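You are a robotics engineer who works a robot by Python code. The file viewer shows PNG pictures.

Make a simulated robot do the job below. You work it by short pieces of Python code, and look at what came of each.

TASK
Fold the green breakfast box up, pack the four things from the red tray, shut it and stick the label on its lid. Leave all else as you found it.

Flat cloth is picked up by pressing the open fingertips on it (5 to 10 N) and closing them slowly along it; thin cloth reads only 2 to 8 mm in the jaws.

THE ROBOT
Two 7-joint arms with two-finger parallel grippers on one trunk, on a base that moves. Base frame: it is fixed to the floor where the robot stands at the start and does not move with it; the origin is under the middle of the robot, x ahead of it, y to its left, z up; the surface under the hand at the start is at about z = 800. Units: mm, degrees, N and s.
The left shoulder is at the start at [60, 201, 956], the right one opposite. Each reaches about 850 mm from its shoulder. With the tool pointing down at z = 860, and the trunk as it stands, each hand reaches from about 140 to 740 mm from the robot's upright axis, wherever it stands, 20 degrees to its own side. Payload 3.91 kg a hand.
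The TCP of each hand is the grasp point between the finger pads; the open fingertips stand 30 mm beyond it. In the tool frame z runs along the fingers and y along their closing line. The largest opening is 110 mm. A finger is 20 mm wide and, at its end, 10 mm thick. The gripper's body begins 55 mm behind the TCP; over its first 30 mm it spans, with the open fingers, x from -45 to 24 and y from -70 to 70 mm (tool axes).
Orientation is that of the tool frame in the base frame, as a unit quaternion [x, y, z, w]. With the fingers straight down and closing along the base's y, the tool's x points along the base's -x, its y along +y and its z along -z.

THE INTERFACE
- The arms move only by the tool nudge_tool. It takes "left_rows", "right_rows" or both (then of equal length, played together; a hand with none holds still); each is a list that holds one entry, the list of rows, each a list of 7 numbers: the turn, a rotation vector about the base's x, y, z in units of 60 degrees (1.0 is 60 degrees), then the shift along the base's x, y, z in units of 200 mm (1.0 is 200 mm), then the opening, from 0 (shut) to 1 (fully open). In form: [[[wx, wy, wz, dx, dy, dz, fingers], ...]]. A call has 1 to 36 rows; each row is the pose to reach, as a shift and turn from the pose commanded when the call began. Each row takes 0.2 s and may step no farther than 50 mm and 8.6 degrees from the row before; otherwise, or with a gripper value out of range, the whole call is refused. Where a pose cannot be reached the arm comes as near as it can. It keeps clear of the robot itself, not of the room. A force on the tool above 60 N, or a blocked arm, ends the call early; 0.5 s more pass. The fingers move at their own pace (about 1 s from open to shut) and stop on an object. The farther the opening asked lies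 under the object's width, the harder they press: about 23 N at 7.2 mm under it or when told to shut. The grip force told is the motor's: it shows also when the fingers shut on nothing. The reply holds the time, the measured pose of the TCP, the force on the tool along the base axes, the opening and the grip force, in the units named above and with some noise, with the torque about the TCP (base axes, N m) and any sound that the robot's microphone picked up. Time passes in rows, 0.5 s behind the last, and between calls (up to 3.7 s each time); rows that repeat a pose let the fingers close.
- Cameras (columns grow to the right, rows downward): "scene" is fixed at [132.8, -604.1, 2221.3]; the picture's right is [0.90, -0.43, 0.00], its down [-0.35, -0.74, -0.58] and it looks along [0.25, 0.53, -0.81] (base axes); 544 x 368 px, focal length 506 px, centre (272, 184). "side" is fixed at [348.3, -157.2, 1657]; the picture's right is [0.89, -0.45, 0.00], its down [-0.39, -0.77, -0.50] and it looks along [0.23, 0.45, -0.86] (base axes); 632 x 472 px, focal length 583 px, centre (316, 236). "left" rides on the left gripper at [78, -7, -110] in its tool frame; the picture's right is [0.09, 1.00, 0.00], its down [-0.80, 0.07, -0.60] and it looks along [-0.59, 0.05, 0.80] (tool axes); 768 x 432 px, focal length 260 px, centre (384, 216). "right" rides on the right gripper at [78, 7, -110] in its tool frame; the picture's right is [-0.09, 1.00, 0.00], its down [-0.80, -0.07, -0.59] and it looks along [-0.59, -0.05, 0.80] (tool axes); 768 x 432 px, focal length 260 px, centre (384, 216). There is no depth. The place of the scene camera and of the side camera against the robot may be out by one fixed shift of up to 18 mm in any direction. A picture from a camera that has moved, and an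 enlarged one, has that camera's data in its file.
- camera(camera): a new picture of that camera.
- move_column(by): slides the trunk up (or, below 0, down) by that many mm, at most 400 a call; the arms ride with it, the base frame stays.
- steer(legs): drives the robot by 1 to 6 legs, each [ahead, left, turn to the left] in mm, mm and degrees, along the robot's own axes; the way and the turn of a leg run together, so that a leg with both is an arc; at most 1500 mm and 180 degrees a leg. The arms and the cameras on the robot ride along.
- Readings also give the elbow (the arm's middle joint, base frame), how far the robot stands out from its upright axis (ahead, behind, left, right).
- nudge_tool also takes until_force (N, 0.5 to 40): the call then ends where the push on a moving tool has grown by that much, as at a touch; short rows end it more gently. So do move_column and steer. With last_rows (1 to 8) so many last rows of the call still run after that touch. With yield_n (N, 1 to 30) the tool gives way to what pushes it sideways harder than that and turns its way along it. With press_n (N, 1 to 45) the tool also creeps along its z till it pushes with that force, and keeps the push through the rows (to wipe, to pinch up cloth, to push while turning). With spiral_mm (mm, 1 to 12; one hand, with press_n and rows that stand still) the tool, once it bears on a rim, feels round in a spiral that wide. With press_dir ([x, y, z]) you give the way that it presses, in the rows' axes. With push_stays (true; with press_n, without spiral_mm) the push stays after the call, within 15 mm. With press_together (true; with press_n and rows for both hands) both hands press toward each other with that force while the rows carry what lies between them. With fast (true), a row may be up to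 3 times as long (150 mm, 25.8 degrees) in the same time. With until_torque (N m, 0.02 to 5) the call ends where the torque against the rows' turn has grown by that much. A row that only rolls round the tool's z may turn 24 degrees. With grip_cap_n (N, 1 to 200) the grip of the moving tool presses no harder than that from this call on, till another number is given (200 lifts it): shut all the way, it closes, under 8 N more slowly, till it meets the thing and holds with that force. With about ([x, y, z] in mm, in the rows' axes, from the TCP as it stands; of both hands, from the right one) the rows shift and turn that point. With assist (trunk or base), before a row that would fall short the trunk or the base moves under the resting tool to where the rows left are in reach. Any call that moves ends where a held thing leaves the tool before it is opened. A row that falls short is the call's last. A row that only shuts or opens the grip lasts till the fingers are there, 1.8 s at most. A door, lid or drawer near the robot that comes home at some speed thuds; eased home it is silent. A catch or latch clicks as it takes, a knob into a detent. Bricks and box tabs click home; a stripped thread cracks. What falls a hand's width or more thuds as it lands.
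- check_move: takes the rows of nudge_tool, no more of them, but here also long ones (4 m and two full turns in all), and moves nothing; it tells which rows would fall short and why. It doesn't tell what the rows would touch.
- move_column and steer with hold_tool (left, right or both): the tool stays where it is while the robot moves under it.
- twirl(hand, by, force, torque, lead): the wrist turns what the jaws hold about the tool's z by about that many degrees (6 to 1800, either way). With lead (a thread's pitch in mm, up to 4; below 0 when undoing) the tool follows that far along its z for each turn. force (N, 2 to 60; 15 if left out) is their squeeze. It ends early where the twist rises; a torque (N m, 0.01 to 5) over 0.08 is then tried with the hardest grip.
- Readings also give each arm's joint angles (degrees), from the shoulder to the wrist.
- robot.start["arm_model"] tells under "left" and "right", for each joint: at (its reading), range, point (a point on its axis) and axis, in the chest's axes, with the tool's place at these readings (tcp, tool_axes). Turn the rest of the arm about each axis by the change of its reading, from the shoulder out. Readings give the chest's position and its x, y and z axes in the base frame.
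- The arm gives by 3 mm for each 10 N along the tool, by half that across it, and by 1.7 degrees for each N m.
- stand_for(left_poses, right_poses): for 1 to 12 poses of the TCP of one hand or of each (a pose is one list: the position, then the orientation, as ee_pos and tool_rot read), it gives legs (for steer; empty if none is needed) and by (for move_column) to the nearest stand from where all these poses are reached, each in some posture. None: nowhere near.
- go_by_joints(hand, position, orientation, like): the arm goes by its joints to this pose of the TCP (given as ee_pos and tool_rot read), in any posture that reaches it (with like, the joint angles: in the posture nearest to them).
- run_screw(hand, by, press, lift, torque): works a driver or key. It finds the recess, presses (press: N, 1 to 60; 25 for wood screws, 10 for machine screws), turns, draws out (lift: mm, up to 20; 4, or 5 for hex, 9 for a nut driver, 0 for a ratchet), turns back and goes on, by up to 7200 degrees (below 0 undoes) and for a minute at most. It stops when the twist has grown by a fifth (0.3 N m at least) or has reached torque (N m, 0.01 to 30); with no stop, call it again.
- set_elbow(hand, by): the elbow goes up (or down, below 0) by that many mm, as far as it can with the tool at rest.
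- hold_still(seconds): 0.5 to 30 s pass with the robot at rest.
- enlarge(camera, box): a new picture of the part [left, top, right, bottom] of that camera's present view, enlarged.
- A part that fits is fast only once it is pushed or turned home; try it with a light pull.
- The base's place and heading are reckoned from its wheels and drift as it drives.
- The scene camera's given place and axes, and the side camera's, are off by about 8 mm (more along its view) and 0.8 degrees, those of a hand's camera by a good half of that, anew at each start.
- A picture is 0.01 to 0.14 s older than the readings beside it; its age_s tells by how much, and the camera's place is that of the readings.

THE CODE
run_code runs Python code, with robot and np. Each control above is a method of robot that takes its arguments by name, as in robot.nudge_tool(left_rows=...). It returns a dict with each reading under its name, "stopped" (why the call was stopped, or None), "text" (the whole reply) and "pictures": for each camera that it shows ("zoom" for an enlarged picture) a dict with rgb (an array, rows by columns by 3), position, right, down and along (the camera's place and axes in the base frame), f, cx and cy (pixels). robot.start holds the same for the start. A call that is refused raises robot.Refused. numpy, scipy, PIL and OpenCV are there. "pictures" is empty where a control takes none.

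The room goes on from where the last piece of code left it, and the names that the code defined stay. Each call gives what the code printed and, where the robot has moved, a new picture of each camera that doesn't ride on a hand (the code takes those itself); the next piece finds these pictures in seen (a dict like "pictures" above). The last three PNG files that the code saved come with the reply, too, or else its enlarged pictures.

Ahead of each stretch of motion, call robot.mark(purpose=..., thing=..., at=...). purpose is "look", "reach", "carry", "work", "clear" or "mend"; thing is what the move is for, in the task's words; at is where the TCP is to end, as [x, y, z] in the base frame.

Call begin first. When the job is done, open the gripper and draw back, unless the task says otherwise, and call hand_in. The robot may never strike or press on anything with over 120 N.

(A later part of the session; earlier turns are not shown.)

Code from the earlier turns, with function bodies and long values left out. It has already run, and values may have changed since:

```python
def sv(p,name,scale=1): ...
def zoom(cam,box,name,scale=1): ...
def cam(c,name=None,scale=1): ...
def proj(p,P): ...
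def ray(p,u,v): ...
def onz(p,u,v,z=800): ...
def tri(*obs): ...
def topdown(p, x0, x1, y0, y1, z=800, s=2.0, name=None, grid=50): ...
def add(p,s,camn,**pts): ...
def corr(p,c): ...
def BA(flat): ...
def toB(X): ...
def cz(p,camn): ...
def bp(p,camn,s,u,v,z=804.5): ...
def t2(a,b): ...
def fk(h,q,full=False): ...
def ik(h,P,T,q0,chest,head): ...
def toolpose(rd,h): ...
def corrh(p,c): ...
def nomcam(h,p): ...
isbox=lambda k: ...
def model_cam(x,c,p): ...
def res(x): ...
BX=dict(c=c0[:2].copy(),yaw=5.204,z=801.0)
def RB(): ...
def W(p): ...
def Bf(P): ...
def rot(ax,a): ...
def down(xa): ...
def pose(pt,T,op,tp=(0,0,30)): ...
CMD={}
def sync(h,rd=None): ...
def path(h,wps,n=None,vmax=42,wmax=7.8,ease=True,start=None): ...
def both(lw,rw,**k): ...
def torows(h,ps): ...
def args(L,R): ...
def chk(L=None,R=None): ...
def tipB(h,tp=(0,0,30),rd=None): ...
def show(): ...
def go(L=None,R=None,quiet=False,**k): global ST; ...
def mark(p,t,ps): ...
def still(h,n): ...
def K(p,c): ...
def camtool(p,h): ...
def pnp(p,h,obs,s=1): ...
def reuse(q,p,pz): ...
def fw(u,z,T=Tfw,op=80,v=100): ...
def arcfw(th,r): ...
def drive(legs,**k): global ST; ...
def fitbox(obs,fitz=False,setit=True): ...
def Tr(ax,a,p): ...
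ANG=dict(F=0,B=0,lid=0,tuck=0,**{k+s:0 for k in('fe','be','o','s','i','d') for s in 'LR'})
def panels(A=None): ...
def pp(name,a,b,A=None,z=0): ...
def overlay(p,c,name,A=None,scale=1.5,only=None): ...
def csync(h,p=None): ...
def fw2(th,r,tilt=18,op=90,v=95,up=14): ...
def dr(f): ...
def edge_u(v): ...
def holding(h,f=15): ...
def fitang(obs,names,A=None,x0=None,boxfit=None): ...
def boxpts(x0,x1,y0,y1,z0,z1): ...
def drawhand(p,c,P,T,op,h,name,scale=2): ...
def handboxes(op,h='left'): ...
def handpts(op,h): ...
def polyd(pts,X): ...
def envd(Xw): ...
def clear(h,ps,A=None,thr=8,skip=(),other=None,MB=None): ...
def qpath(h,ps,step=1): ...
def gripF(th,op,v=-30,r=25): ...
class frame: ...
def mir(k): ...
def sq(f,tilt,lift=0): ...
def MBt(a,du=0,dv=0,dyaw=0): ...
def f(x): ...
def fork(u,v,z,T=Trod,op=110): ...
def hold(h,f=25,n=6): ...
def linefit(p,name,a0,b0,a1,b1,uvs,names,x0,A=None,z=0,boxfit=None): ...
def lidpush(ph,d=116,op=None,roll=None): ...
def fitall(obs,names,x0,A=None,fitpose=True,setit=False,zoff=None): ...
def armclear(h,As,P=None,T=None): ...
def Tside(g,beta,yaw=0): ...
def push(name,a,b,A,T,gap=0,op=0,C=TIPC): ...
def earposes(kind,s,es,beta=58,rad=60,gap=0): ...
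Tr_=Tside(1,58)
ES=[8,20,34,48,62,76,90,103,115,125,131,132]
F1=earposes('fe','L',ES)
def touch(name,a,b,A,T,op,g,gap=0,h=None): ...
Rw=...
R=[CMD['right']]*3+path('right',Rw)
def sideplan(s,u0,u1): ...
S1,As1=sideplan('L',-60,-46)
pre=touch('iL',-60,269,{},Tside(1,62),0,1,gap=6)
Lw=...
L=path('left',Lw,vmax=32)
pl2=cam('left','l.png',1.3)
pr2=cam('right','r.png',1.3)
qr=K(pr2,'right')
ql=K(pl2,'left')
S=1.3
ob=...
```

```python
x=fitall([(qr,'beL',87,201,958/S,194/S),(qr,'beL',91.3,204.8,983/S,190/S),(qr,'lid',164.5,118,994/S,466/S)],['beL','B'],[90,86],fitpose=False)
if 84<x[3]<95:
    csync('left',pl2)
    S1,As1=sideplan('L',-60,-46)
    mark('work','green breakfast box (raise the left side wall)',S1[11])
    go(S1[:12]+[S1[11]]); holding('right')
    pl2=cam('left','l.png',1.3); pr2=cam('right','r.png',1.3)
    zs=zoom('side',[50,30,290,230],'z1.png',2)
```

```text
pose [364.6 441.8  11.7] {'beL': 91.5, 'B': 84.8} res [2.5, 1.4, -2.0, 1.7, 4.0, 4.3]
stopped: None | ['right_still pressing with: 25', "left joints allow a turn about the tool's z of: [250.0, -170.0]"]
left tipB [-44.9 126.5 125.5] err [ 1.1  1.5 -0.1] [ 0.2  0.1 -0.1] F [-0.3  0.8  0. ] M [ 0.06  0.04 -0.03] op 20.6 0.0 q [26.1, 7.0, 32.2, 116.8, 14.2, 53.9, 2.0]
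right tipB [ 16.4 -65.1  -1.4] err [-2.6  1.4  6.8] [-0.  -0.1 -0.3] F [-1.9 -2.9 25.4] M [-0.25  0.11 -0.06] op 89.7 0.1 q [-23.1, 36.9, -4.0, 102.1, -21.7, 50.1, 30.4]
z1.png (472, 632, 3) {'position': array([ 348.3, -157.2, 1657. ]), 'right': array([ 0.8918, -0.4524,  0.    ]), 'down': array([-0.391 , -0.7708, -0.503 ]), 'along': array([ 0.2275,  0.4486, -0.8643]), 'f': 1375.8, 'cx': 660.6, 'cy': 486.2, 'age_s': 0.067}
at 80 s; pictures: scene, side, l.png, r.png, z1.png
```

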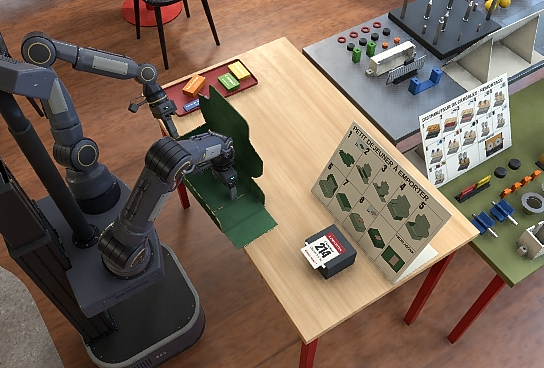

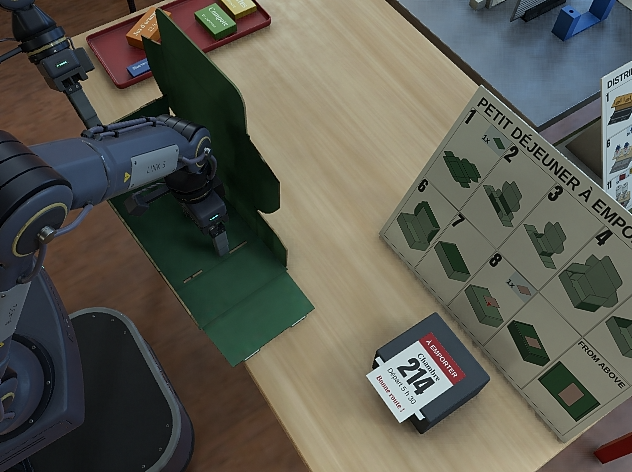

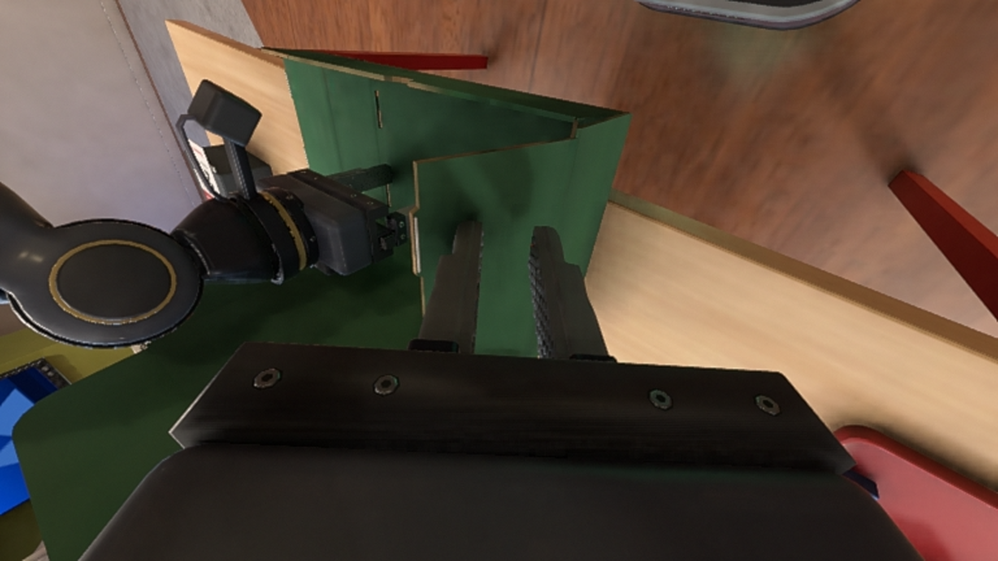

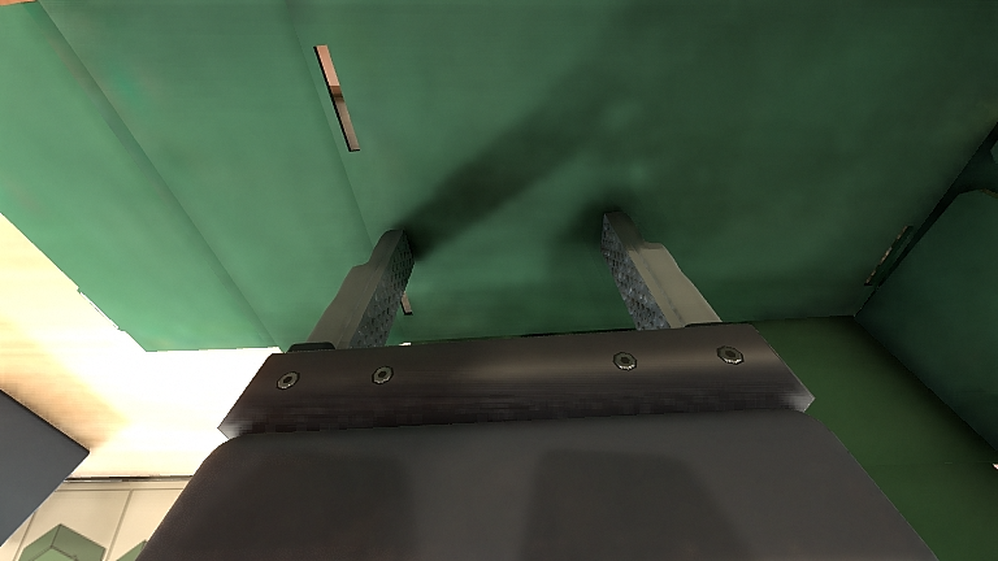

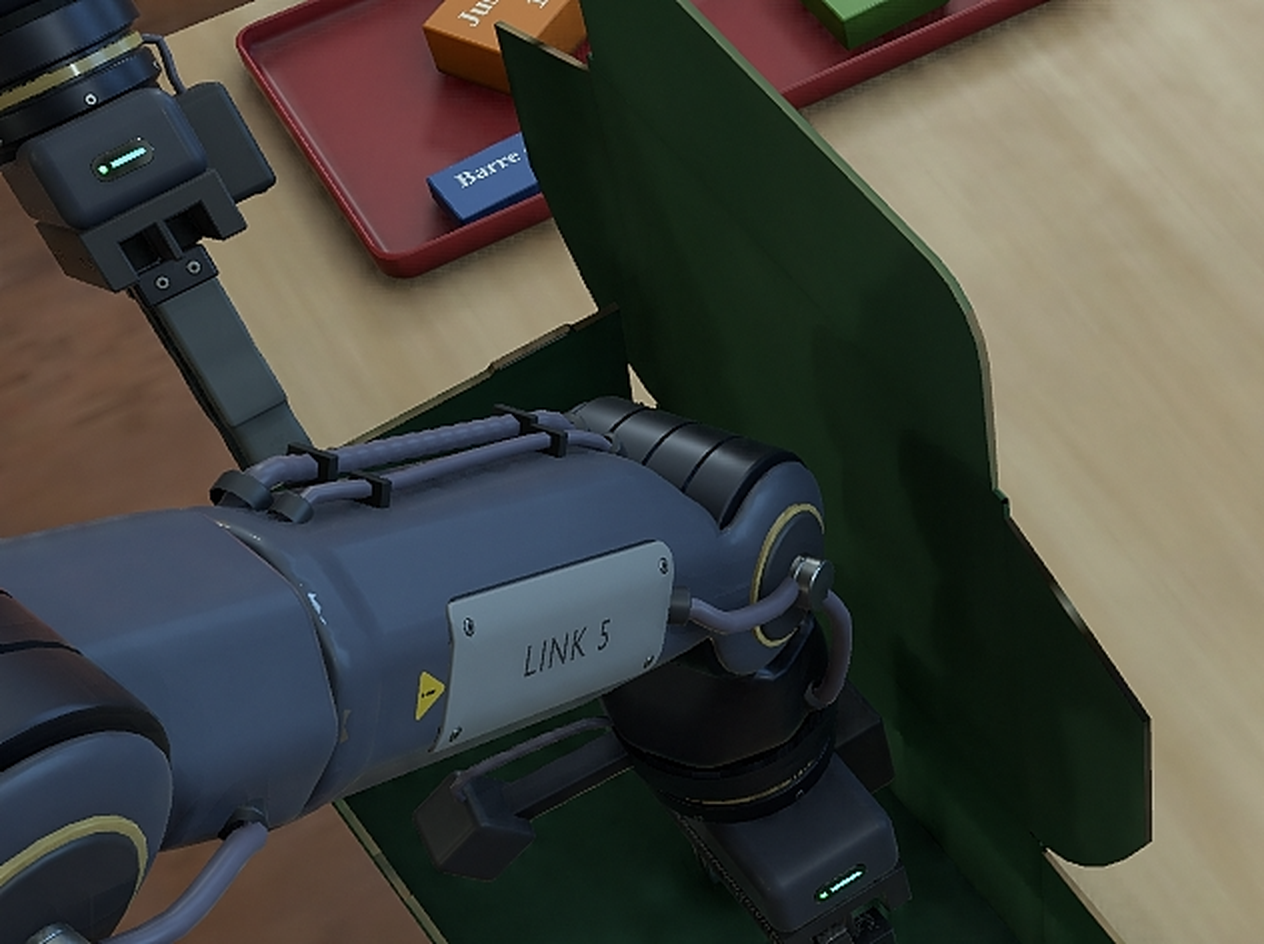

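```python
ql=K(pl2,'left')
x=fitall([(ql,'oL',-85,206.5,577/S,120/S,-2.6),(ql,'iL',-77.8,288.8,417/S,163/S,-2.6)],['oL','sL'],[90,20],fitpose=False)
mark('work','green breakfast box (roll the left inner flap over)',S1[-1])
go(S1[12:]+[S1[-1]]); holding('right')
pl2=cam('left','l.png',1.3)
z=zoom('left',[260,100,520,280],'z2.png',1.6)
zs=zoom('side',[50,30,290,230],'z1.png',2)
```

```text
pose [364.6 441.8  11.7] {'oL': 94.4, 'sL': 13.0} res [-1.7, 8.2, -0.9, 1.3]
stopped: None | ['right_still pressing with: 25', "left joints allow a turn about the tool's z of: [260.0, -130.0]"]
left tipB [-44.7 103.7  82.9] err [ 1.1 -0.   0.9] [ 0.1 -0.4  0.2] F [0.9 0.2 1.9] M [-0.04 -0.04  0.01] op 71.6 0.1 q [-3.5, 22.5, 31.1, 110.9, -31.5, 65.1, 56.0]
right tipB [ 16.4 -65.1  -1.4] err [-2.6  1.4  6.8] [-0.  -0.1 -0.3] F [-2.8 -1.1 24.8] M [-0.31  0.12  0.  ] op 89.7 0.0 q [-23.2, 36.9, -3.9, 102.1, -21.7, 50.1, 30.5]
z2.png (432, 768, 3) {'position': array([ 224.7,  510.8, 1024.7]), 'right': array([-2.921e-01,  9.563e-01,  9.000e-04]), 'down': array([0.7649, 0.2331, 0.6006]), 'along': array([ 0.5742,  0.1762, -0.7996]), 'f': 623.7, 'cx': 369.6, 'cy': 278.4, 'age_s': 0.042}
z1.png (472, 632, 3) {'position': array([ 348.3, -157.2, 1657. ]), 'right': array([ 0.8918, -0.4524,  0.    ]), 'down': array([-0.391 , -0.7708, -0.503 ]), 'along': array([ 0.2275,  0.4486, -0.8643]), 'f': 1375.8, 'cx': 660.6, 'cy': 486.2, 'age_s': 0.084}
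at 82 s; pictures: scene, side, l.png, z2.png, z1.png
```

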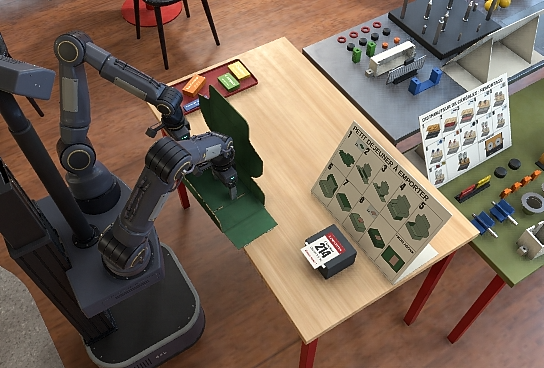

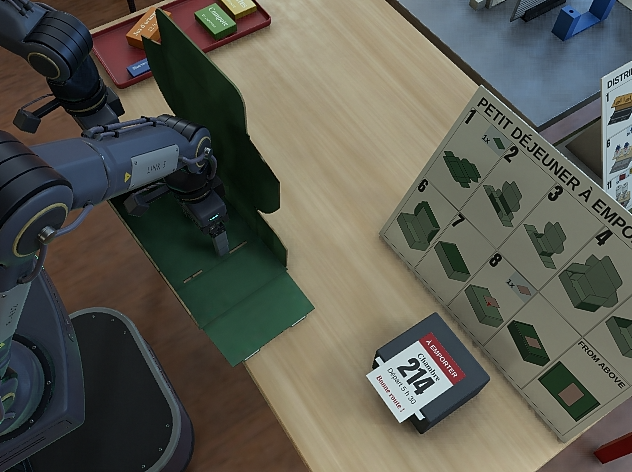

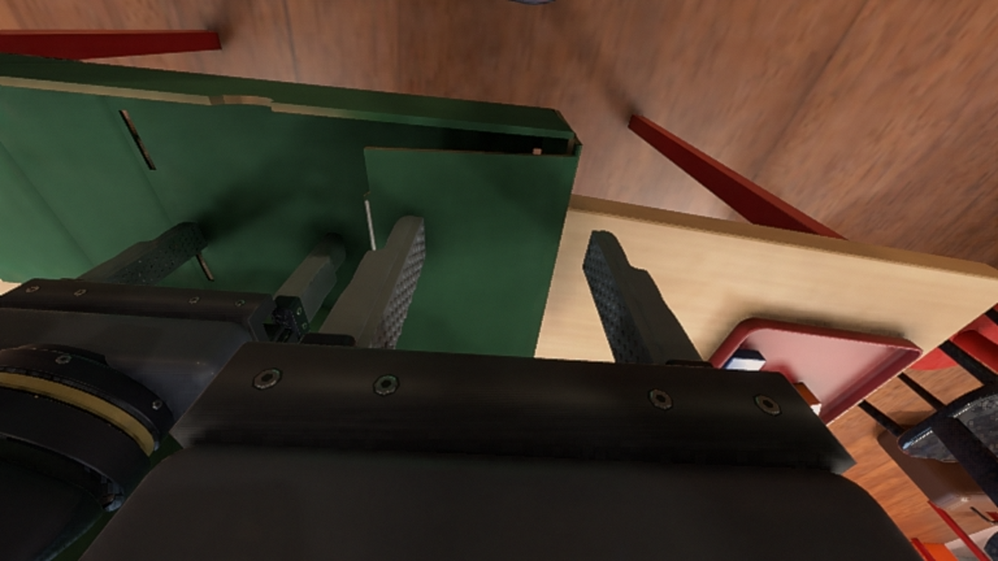

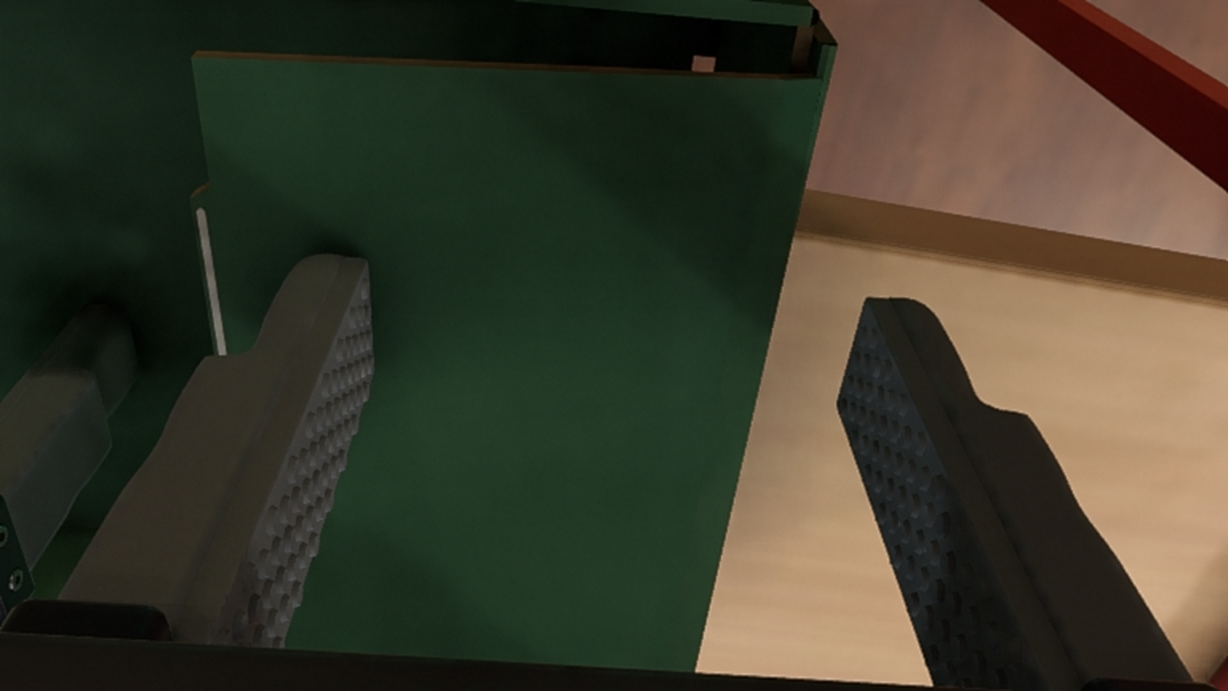

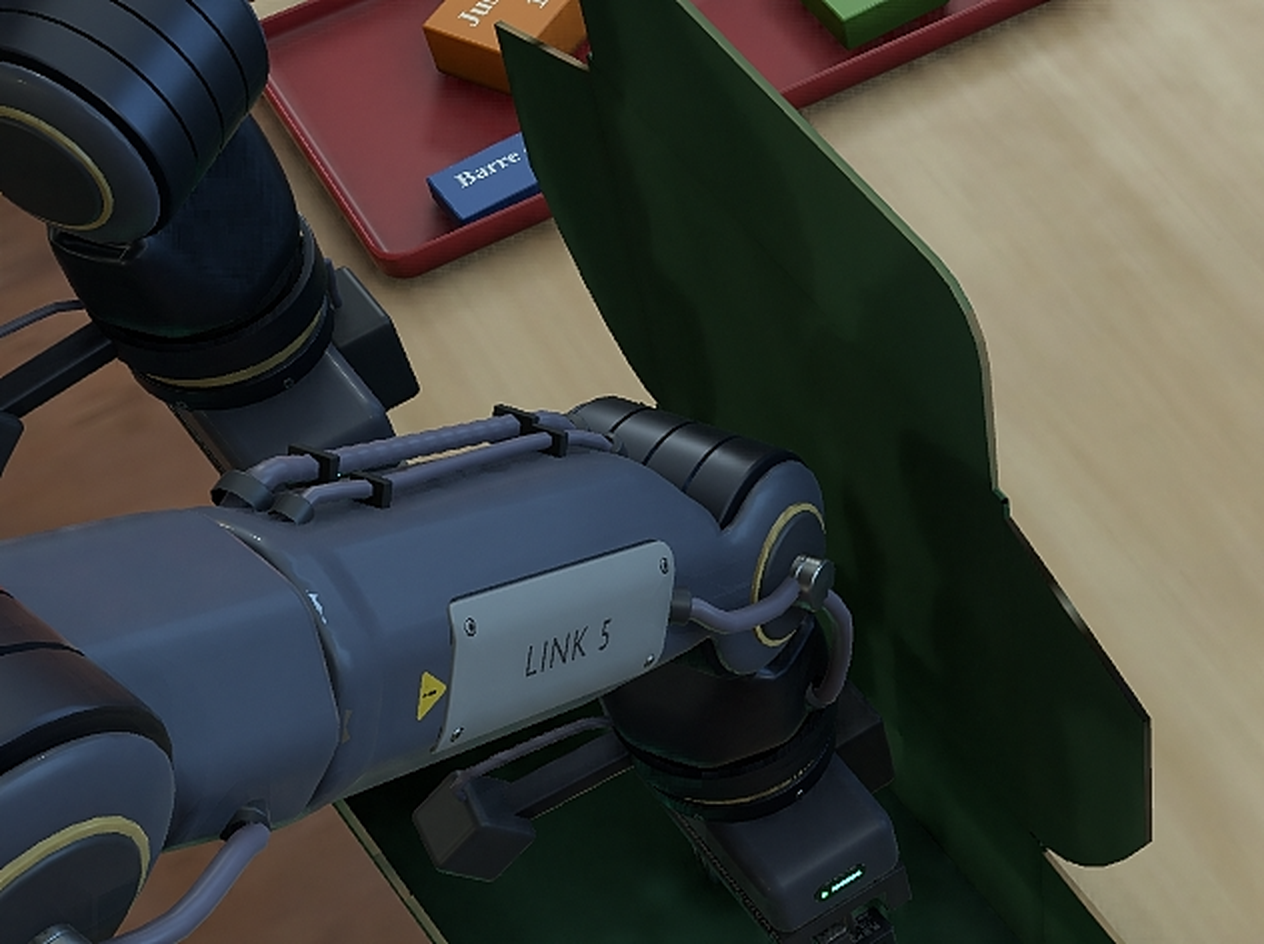

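```python
q=K(z,'left'); Pt,Tt=camtool(z,'left')
for u,v in[(836,45),(770,350),(696,672)]: print(Bf(onz(q,u/1.6,v/1.6,BX['z']+78)).round(1))
print('tool',Bf(Pt+Tt@[0,0,30]).round(1),'cmd',Bf(CMD['left'][0]+CMD['left'][1]@[0,0,30]).round(1))
def pinchplan(s,u,dv=0):
    g=1 if s=='L' else -1; out=[]
    for ga,r,vb in [(100,56,137),(111,57,134),(122,58,132),(133,59,131),(143,60,130.5),(152,61,130),(160,62,130),(167,62,129.5),(173,62,129)]:
        a=np.radians(ga); va=122-r*np.sin(a)+1.3*np.cos(a); zz=77.5+r*np.cos(a)+1.3*np.sin(a)
        out.append(pose([u,g*((va+vb)/2+dv),zz],down(180),vb-va))
    return out+[pose([u,g*(125+dv),15.5],down(180),0)]*4
PL=pinchplan('L',-44)
for p in PL: print(Bf(p[0]+p[1]@[0,0,30]).round(1),round(p[2]),end=' | ')
chk(PL)
```

```text
[-86.8 127.4  78. ]
[-41. 128.  78.]
[ 34.4 128.1  78. ]
tool [-43.9 103.4  81.6] cmd [-46.  103.6  82. ]
[-44.  101.8  69.1] 70 | [-44.  101.2  58.3] 66 | [-44.  102.1  47.9] 60 | [-44.  104.5  38.2] 53 | [-44.  107.7  30.4] 46 | [-44.  111.1  24.3] 38 | [-44.  114.8  19.7] 30 | [-44.  118.1  17.4] 23 | [-44.  121.1  16.1] 16 | [-44.  125.   15.5] 0 | [-44.  125.   15.5] 0 | [-44.  125.   15.5] 0 | [-44.  125.   15.5] 0 | every row is in reach
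at 82 s; pictures: scene, side
```

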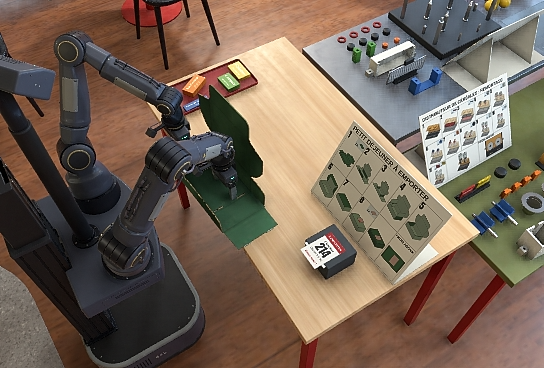

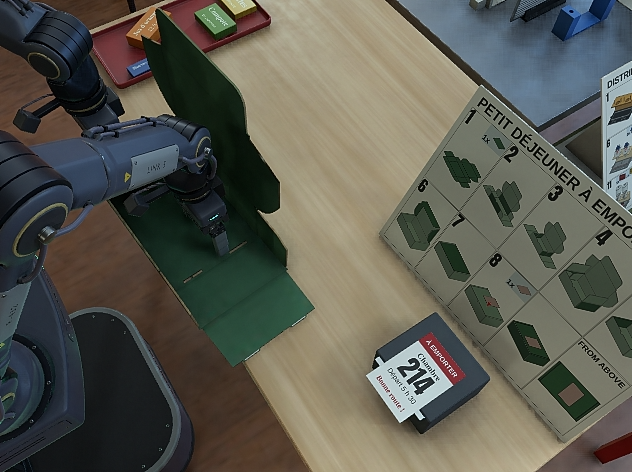

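```python
PL=pinchplan('L',-45,-0.7)
mark('work','green breakfast box (press the left tabs home)',PL[-1])
go(PL)
pl2=cam('left','l.png',1.3); pr2=cam('right','r.png',1.3)
z=zoom('right',[600,60,768,280],'z1.png',1.8)
```

```text
stopped: None | ['left_mean force: [-0.13, -8.65, 19.0]', 'right_mean force: [-0.96, 0.4, 24.9]', 'right_still pressing with: 25', "left joints allow a turn about the tool's z of: [250.0, -200.0]"]
left tipB [-44.7 118.8  24. ] err [ 0.1 -4.8  8.5] [-1.2 -0.3 -0.2] F [-1.7 -8.1 18.4] M [-0.51  0.14 -0.07] op 24.3 19.1 q [-0.7, 26.6, 26.9, 117.1, -36.5, 53.7, 56.4]
right tipB [ 16.4 -65.2  -1.4] err [-2.6  1.3  6.8] [-0.  -0.2 -0.3] F [-1.4 -0.3 23.6] M [-0.3   0.07 -0.01] op 89.7 0.1 q [-23.3, 37.0, -4.0, 102.0, -21.7, 50.0, 30.6]
z1.png (432, 768, 3) {'position': array([315.3, 373.5, 942.9]), 'right': array([-1.167e-01,  9.931e-01,  2.000e-04]), 'down': array([0.7962, 0.0935, 0.5977]), 'along': array([ 0.5936,  0.07  , -0.8017]), 'f': 510.3, 'cx': 14.0, 'cy': 306.3, 'age_s': 0.018}
at 84 s; pictures: scene, side, l.png, r.png, z1.png
```

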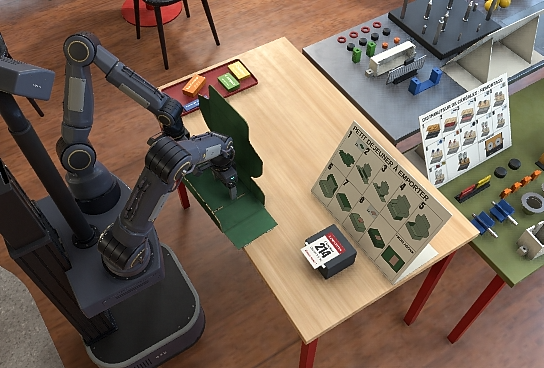

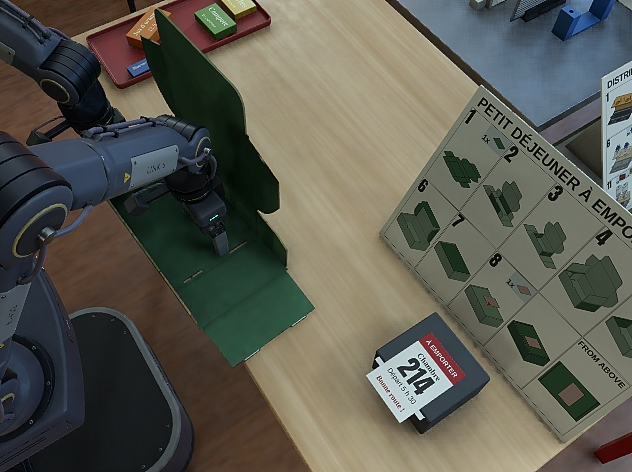

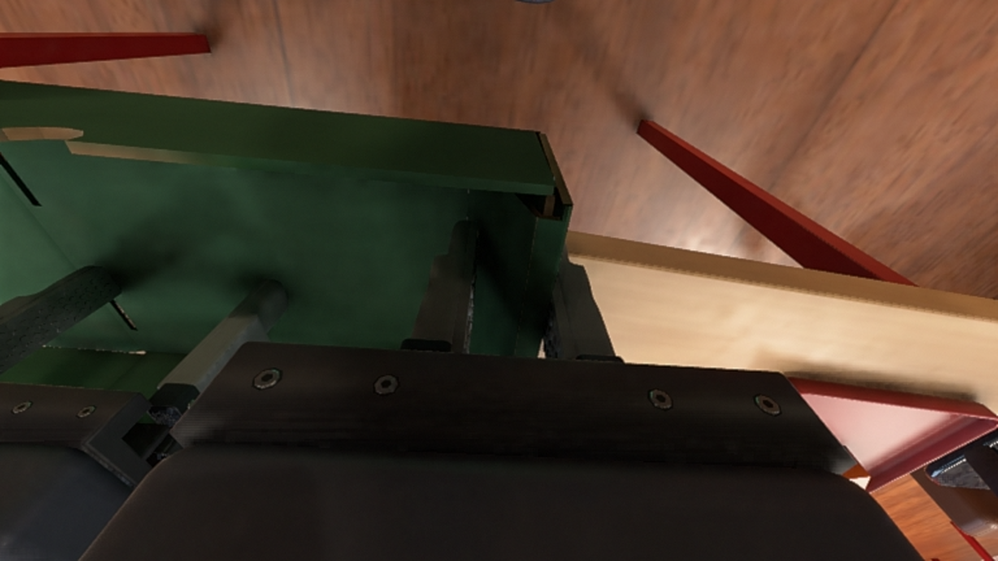

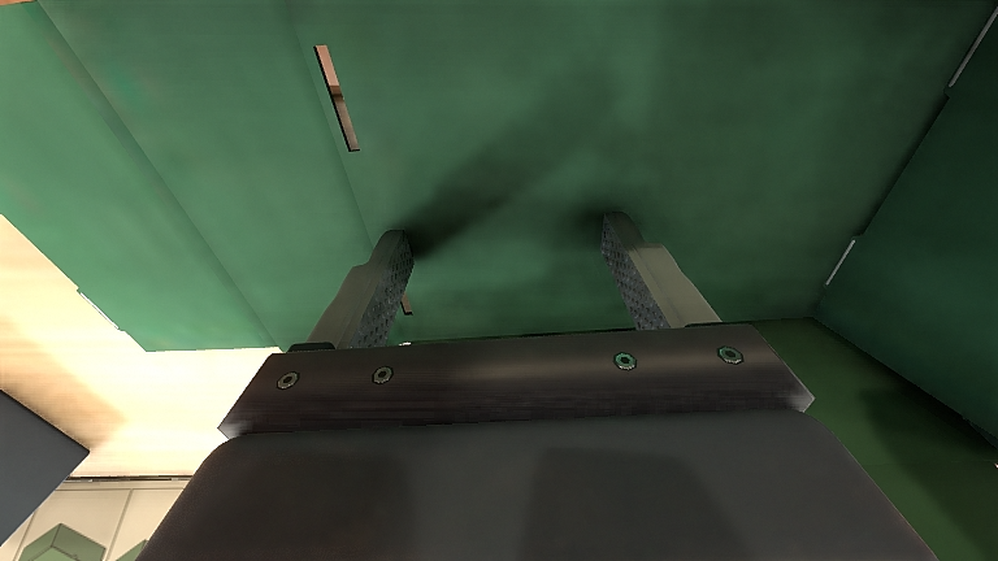

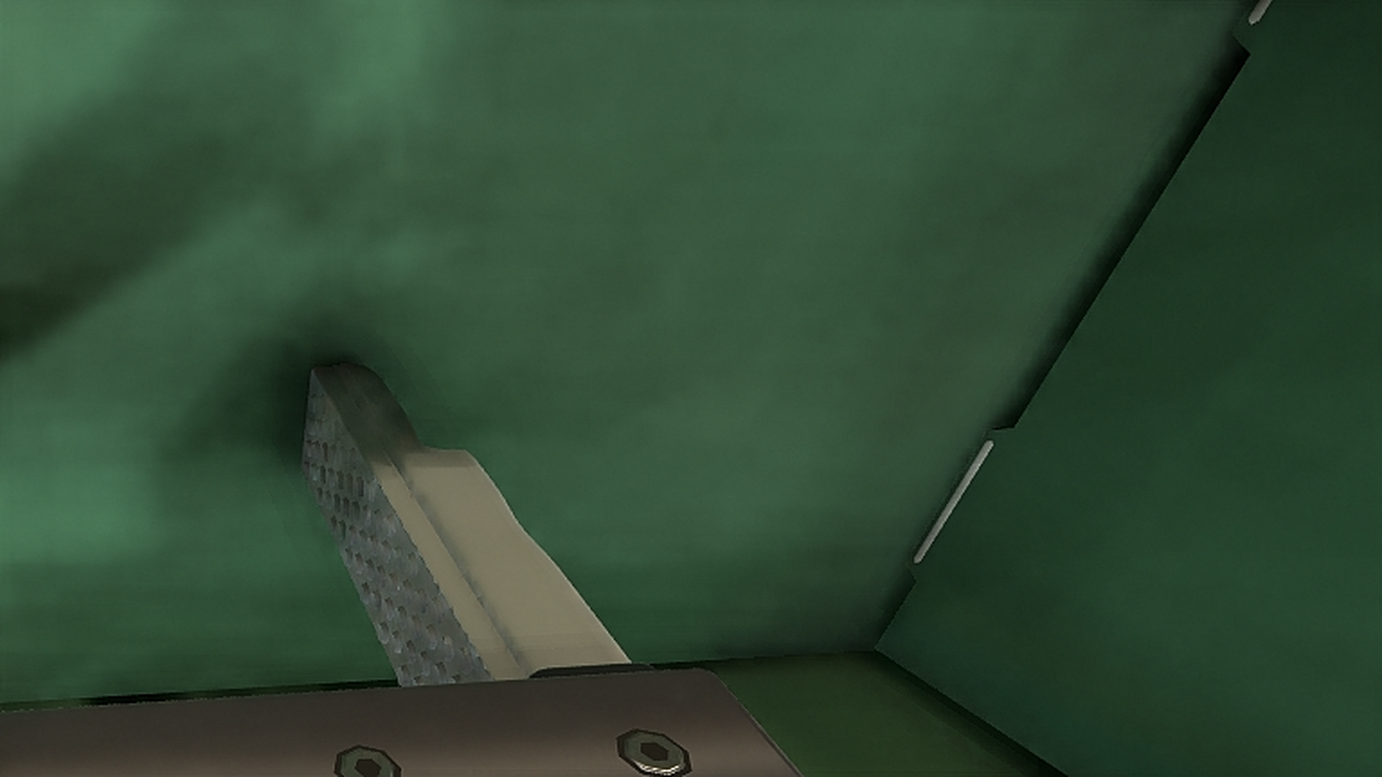

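```python
L=[pose([-45,v,z],down(180),0) for v,z in[(123.5,20),(123,24),(123,27),(123.5,28),(124,28),(124,28)]]
go(L)
pl2=cam('left','l.png',1.3)
z=zoom('right',[600,0,768,280],'z1.png',1.8)
z2=zoom('left',[320,90,500,280],'z2.png',1.8)
```

```text
stopped: None | ['right_still pressing with: 25', "left joints allow a turn about the tool's z of: [250.0, -200.0]"]
left tipB [-45.3 122.9  26.1] err [-0.3 -0.7 -1.9] [-0.8 -0.  -0.1] F [ 1.  -1.3 -3.8] M [-0.4  -0.07 -0.02] op 14.9 19.5 q [-0.6, 25.7, 26.9, 116.9, -36.0, 54.8, 55.5]
right tipB [ 15.8 -64.   -0.4] err [-3.1  2.4  7.8] [ 0.2  0.1 -0.5] F [-3.1  0.  25.5] M [-0.16  0.11 -0.07] op 89.6 0.0 q [-23.0, 36.8, -3.8, 102.0, -21.5, 50.1, 30.4]
z1.png (432, 768, 3) {'position': array([316.6, 373.3, 943.3]), 'right': array([-0.1136,  0.9935,  0.0052]), 'down': array([0.7989, 0.0883, 0.595 ]), 'along': array([ 0.5906,  0.0718, -0.8038]), 'f': 401.0, 'cx': 175.5, 'cy': 333.3, 'age_s': 0.019}
z2.png (432, 768, 3) {'position': array([220.9, 533.1, 970.9]), 'right': array([-0.2848,  0.9584, -0.0153]), 'down': array([0.7685, 0.2379, 0.5939]), 'along': array([ 0.5729,  0.1574, -0.8044]), 'f': 590.9, 'cx': 324.9, 'cy': 286.5, 'age_s': 0.028}
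at 86 s; pictures: scene, side, l.png, z1.png, z2.png
```

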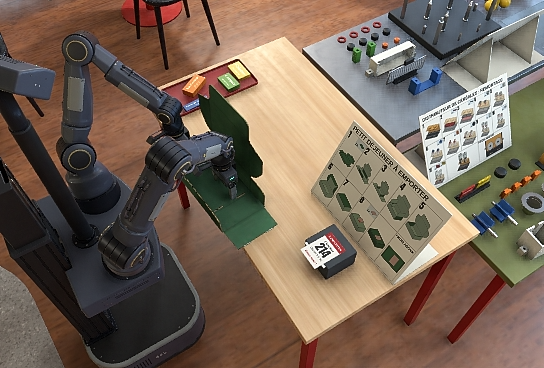

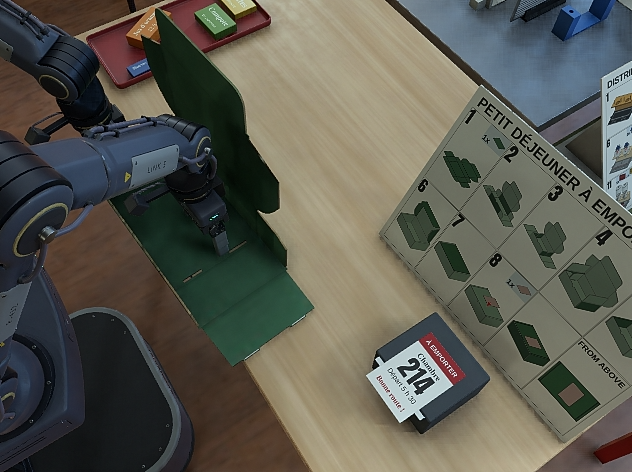

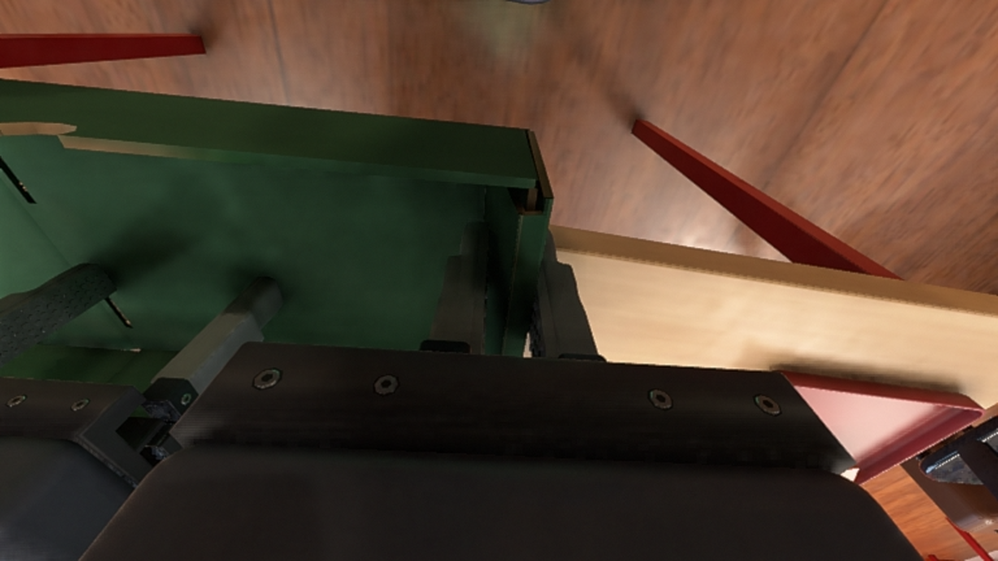

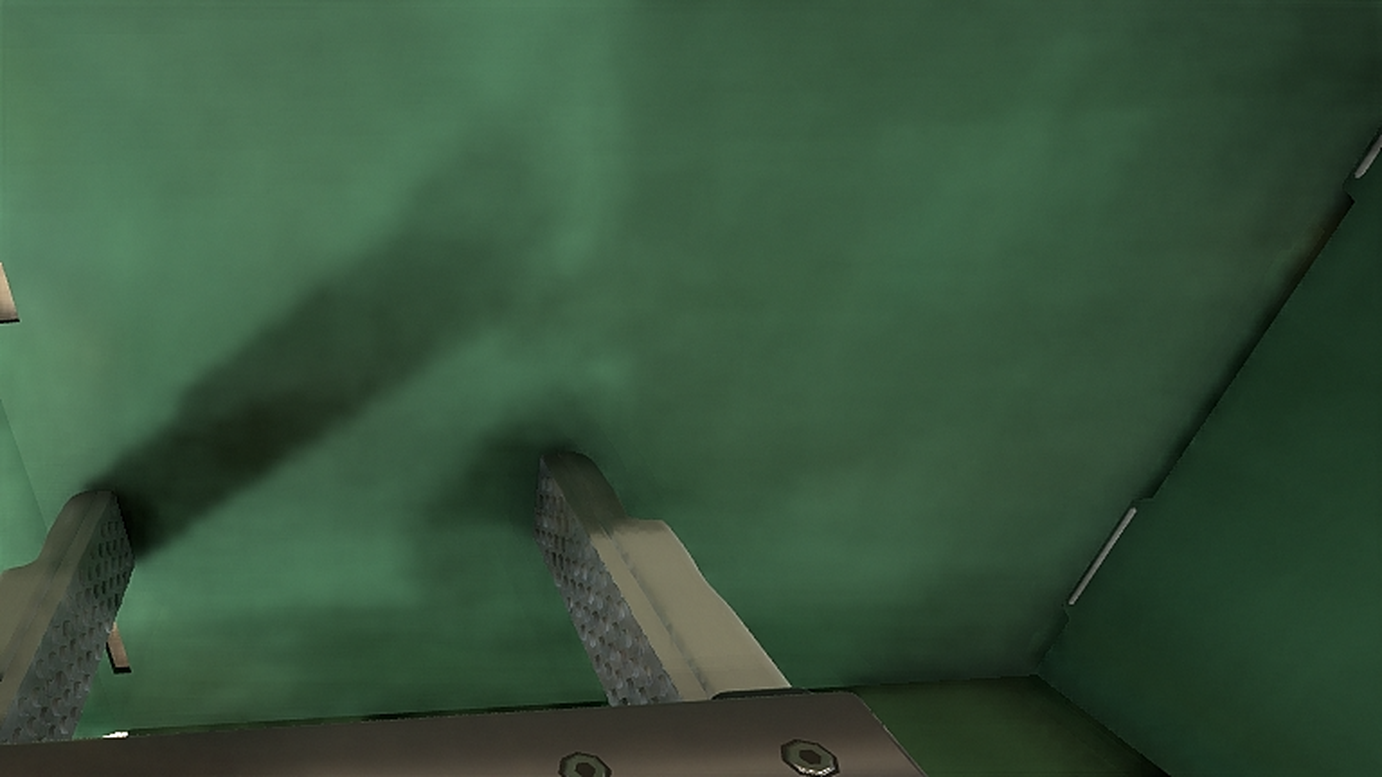

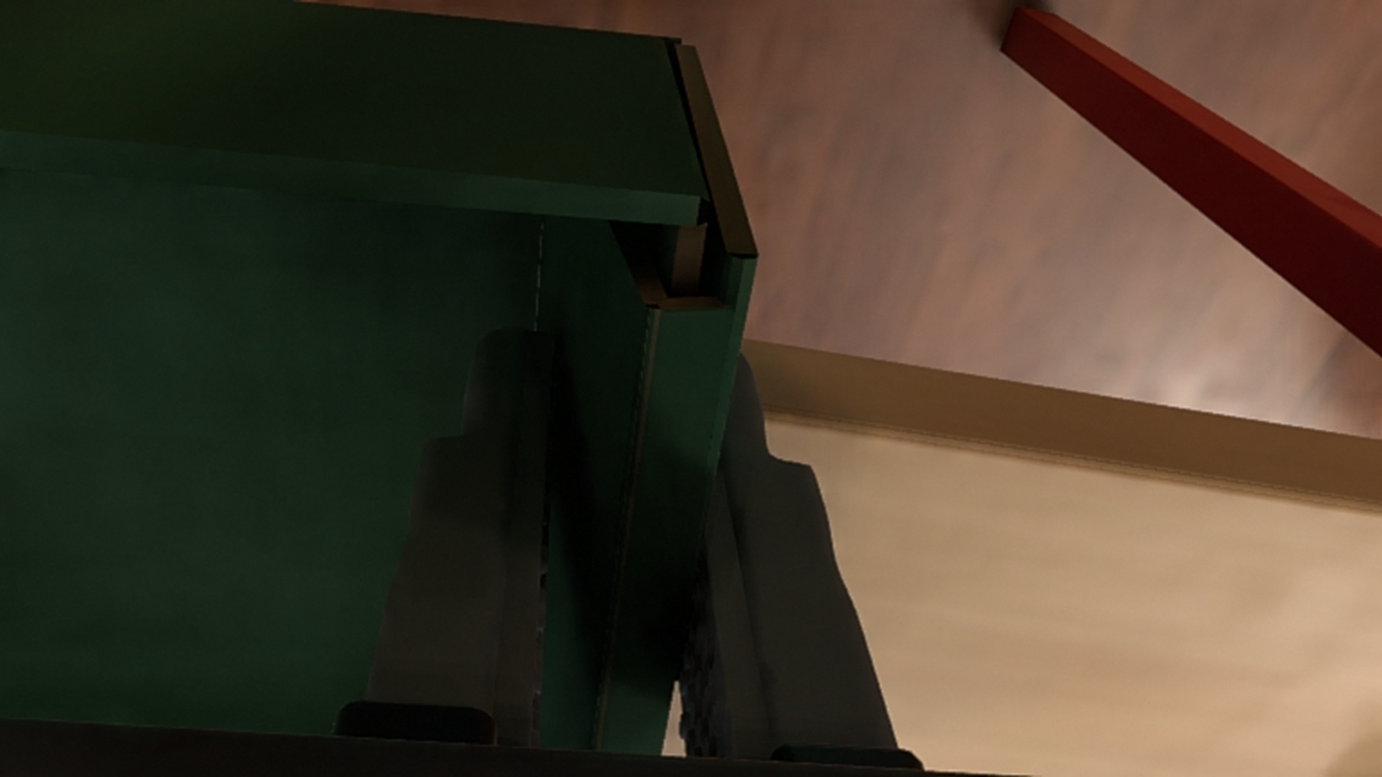

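```python
L=[pose([-45,v,z],down(180),o) for v,z,o in[(121,26,24),(120,25,24),(120,16,24),(120,8,24),(120,7,24),(122,7.5,0),(124,8.5,0),(127,10,0),(129,11,0),(129,11,0),(129,11,0)]]
go(L)
pl2=cam('left','l.png',1.3)
z=zoom('right',[600,0,768,280],'z1.png',1.8)
z2=zoom('left',[320,90,500,280],'z2.png',1.8)
```

```text
stopped: None | ['left_mean force: [1.6, -5.88, -5.12]', 'right_mean force: [-3.62, 1.95, 24.79]', 'right_still pressing with: 25', "left joints allow a turn about the tool's z of: [250.0, -200.0]"]
left tipB [-43.5 127.    9.6] err [ 1.6 -2.  -1.4] [-0.1  0.2 -0.4] F [ 0.  -5.3 -4.8] M [ 0.1  -0.   -0.05] op 8.8 23.0 q [-1.0, 27.7, 25.1, 117.9, -38.3, 52.7, 56.8]
right tipB [ 16.1 -64.   -0.6] err [-2.8  2.4  7.6] [-0.  -0.1 -0.4] F [-3.7  1.8 25. ] M [-0.3  0.1 -0.1] op 89.7 0.2 q [-23.3, 36.9, -3.9, 102.0, -21.6, 50.2, 30.6]
z1.png (432, 768, 3) {'position': array([316.9, 373.7, 943.3]), 'right': array([-1.155e-01,  9.933e-01,  6.000e-04]), 'down': array([0.798 , 0.0924, 0.5955]), 'along': array([ 0.5916,  0.0691, -0.8033]), 'f': 401.0, 'cx': 175.5, 'cy': 333.3, 'age_s': 0.02}
z2.png (432, 768, 3) {'position': array([222.1, 534.1, 954.7]), 'right': array([-2.837e-01,  9.589e-01,  1.000e-04]), 'down': array([0.7736, 0.2288, 0.5908]), 'along': array([ 0.5666,  0.1677, -0.8068]), 'f': 590.9, 'cx': 324.9, 'cy': 286.5, 'age_s': 0.029}
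at 89 s; pictures: scene, side, l.png, z1.png, z2.png
```

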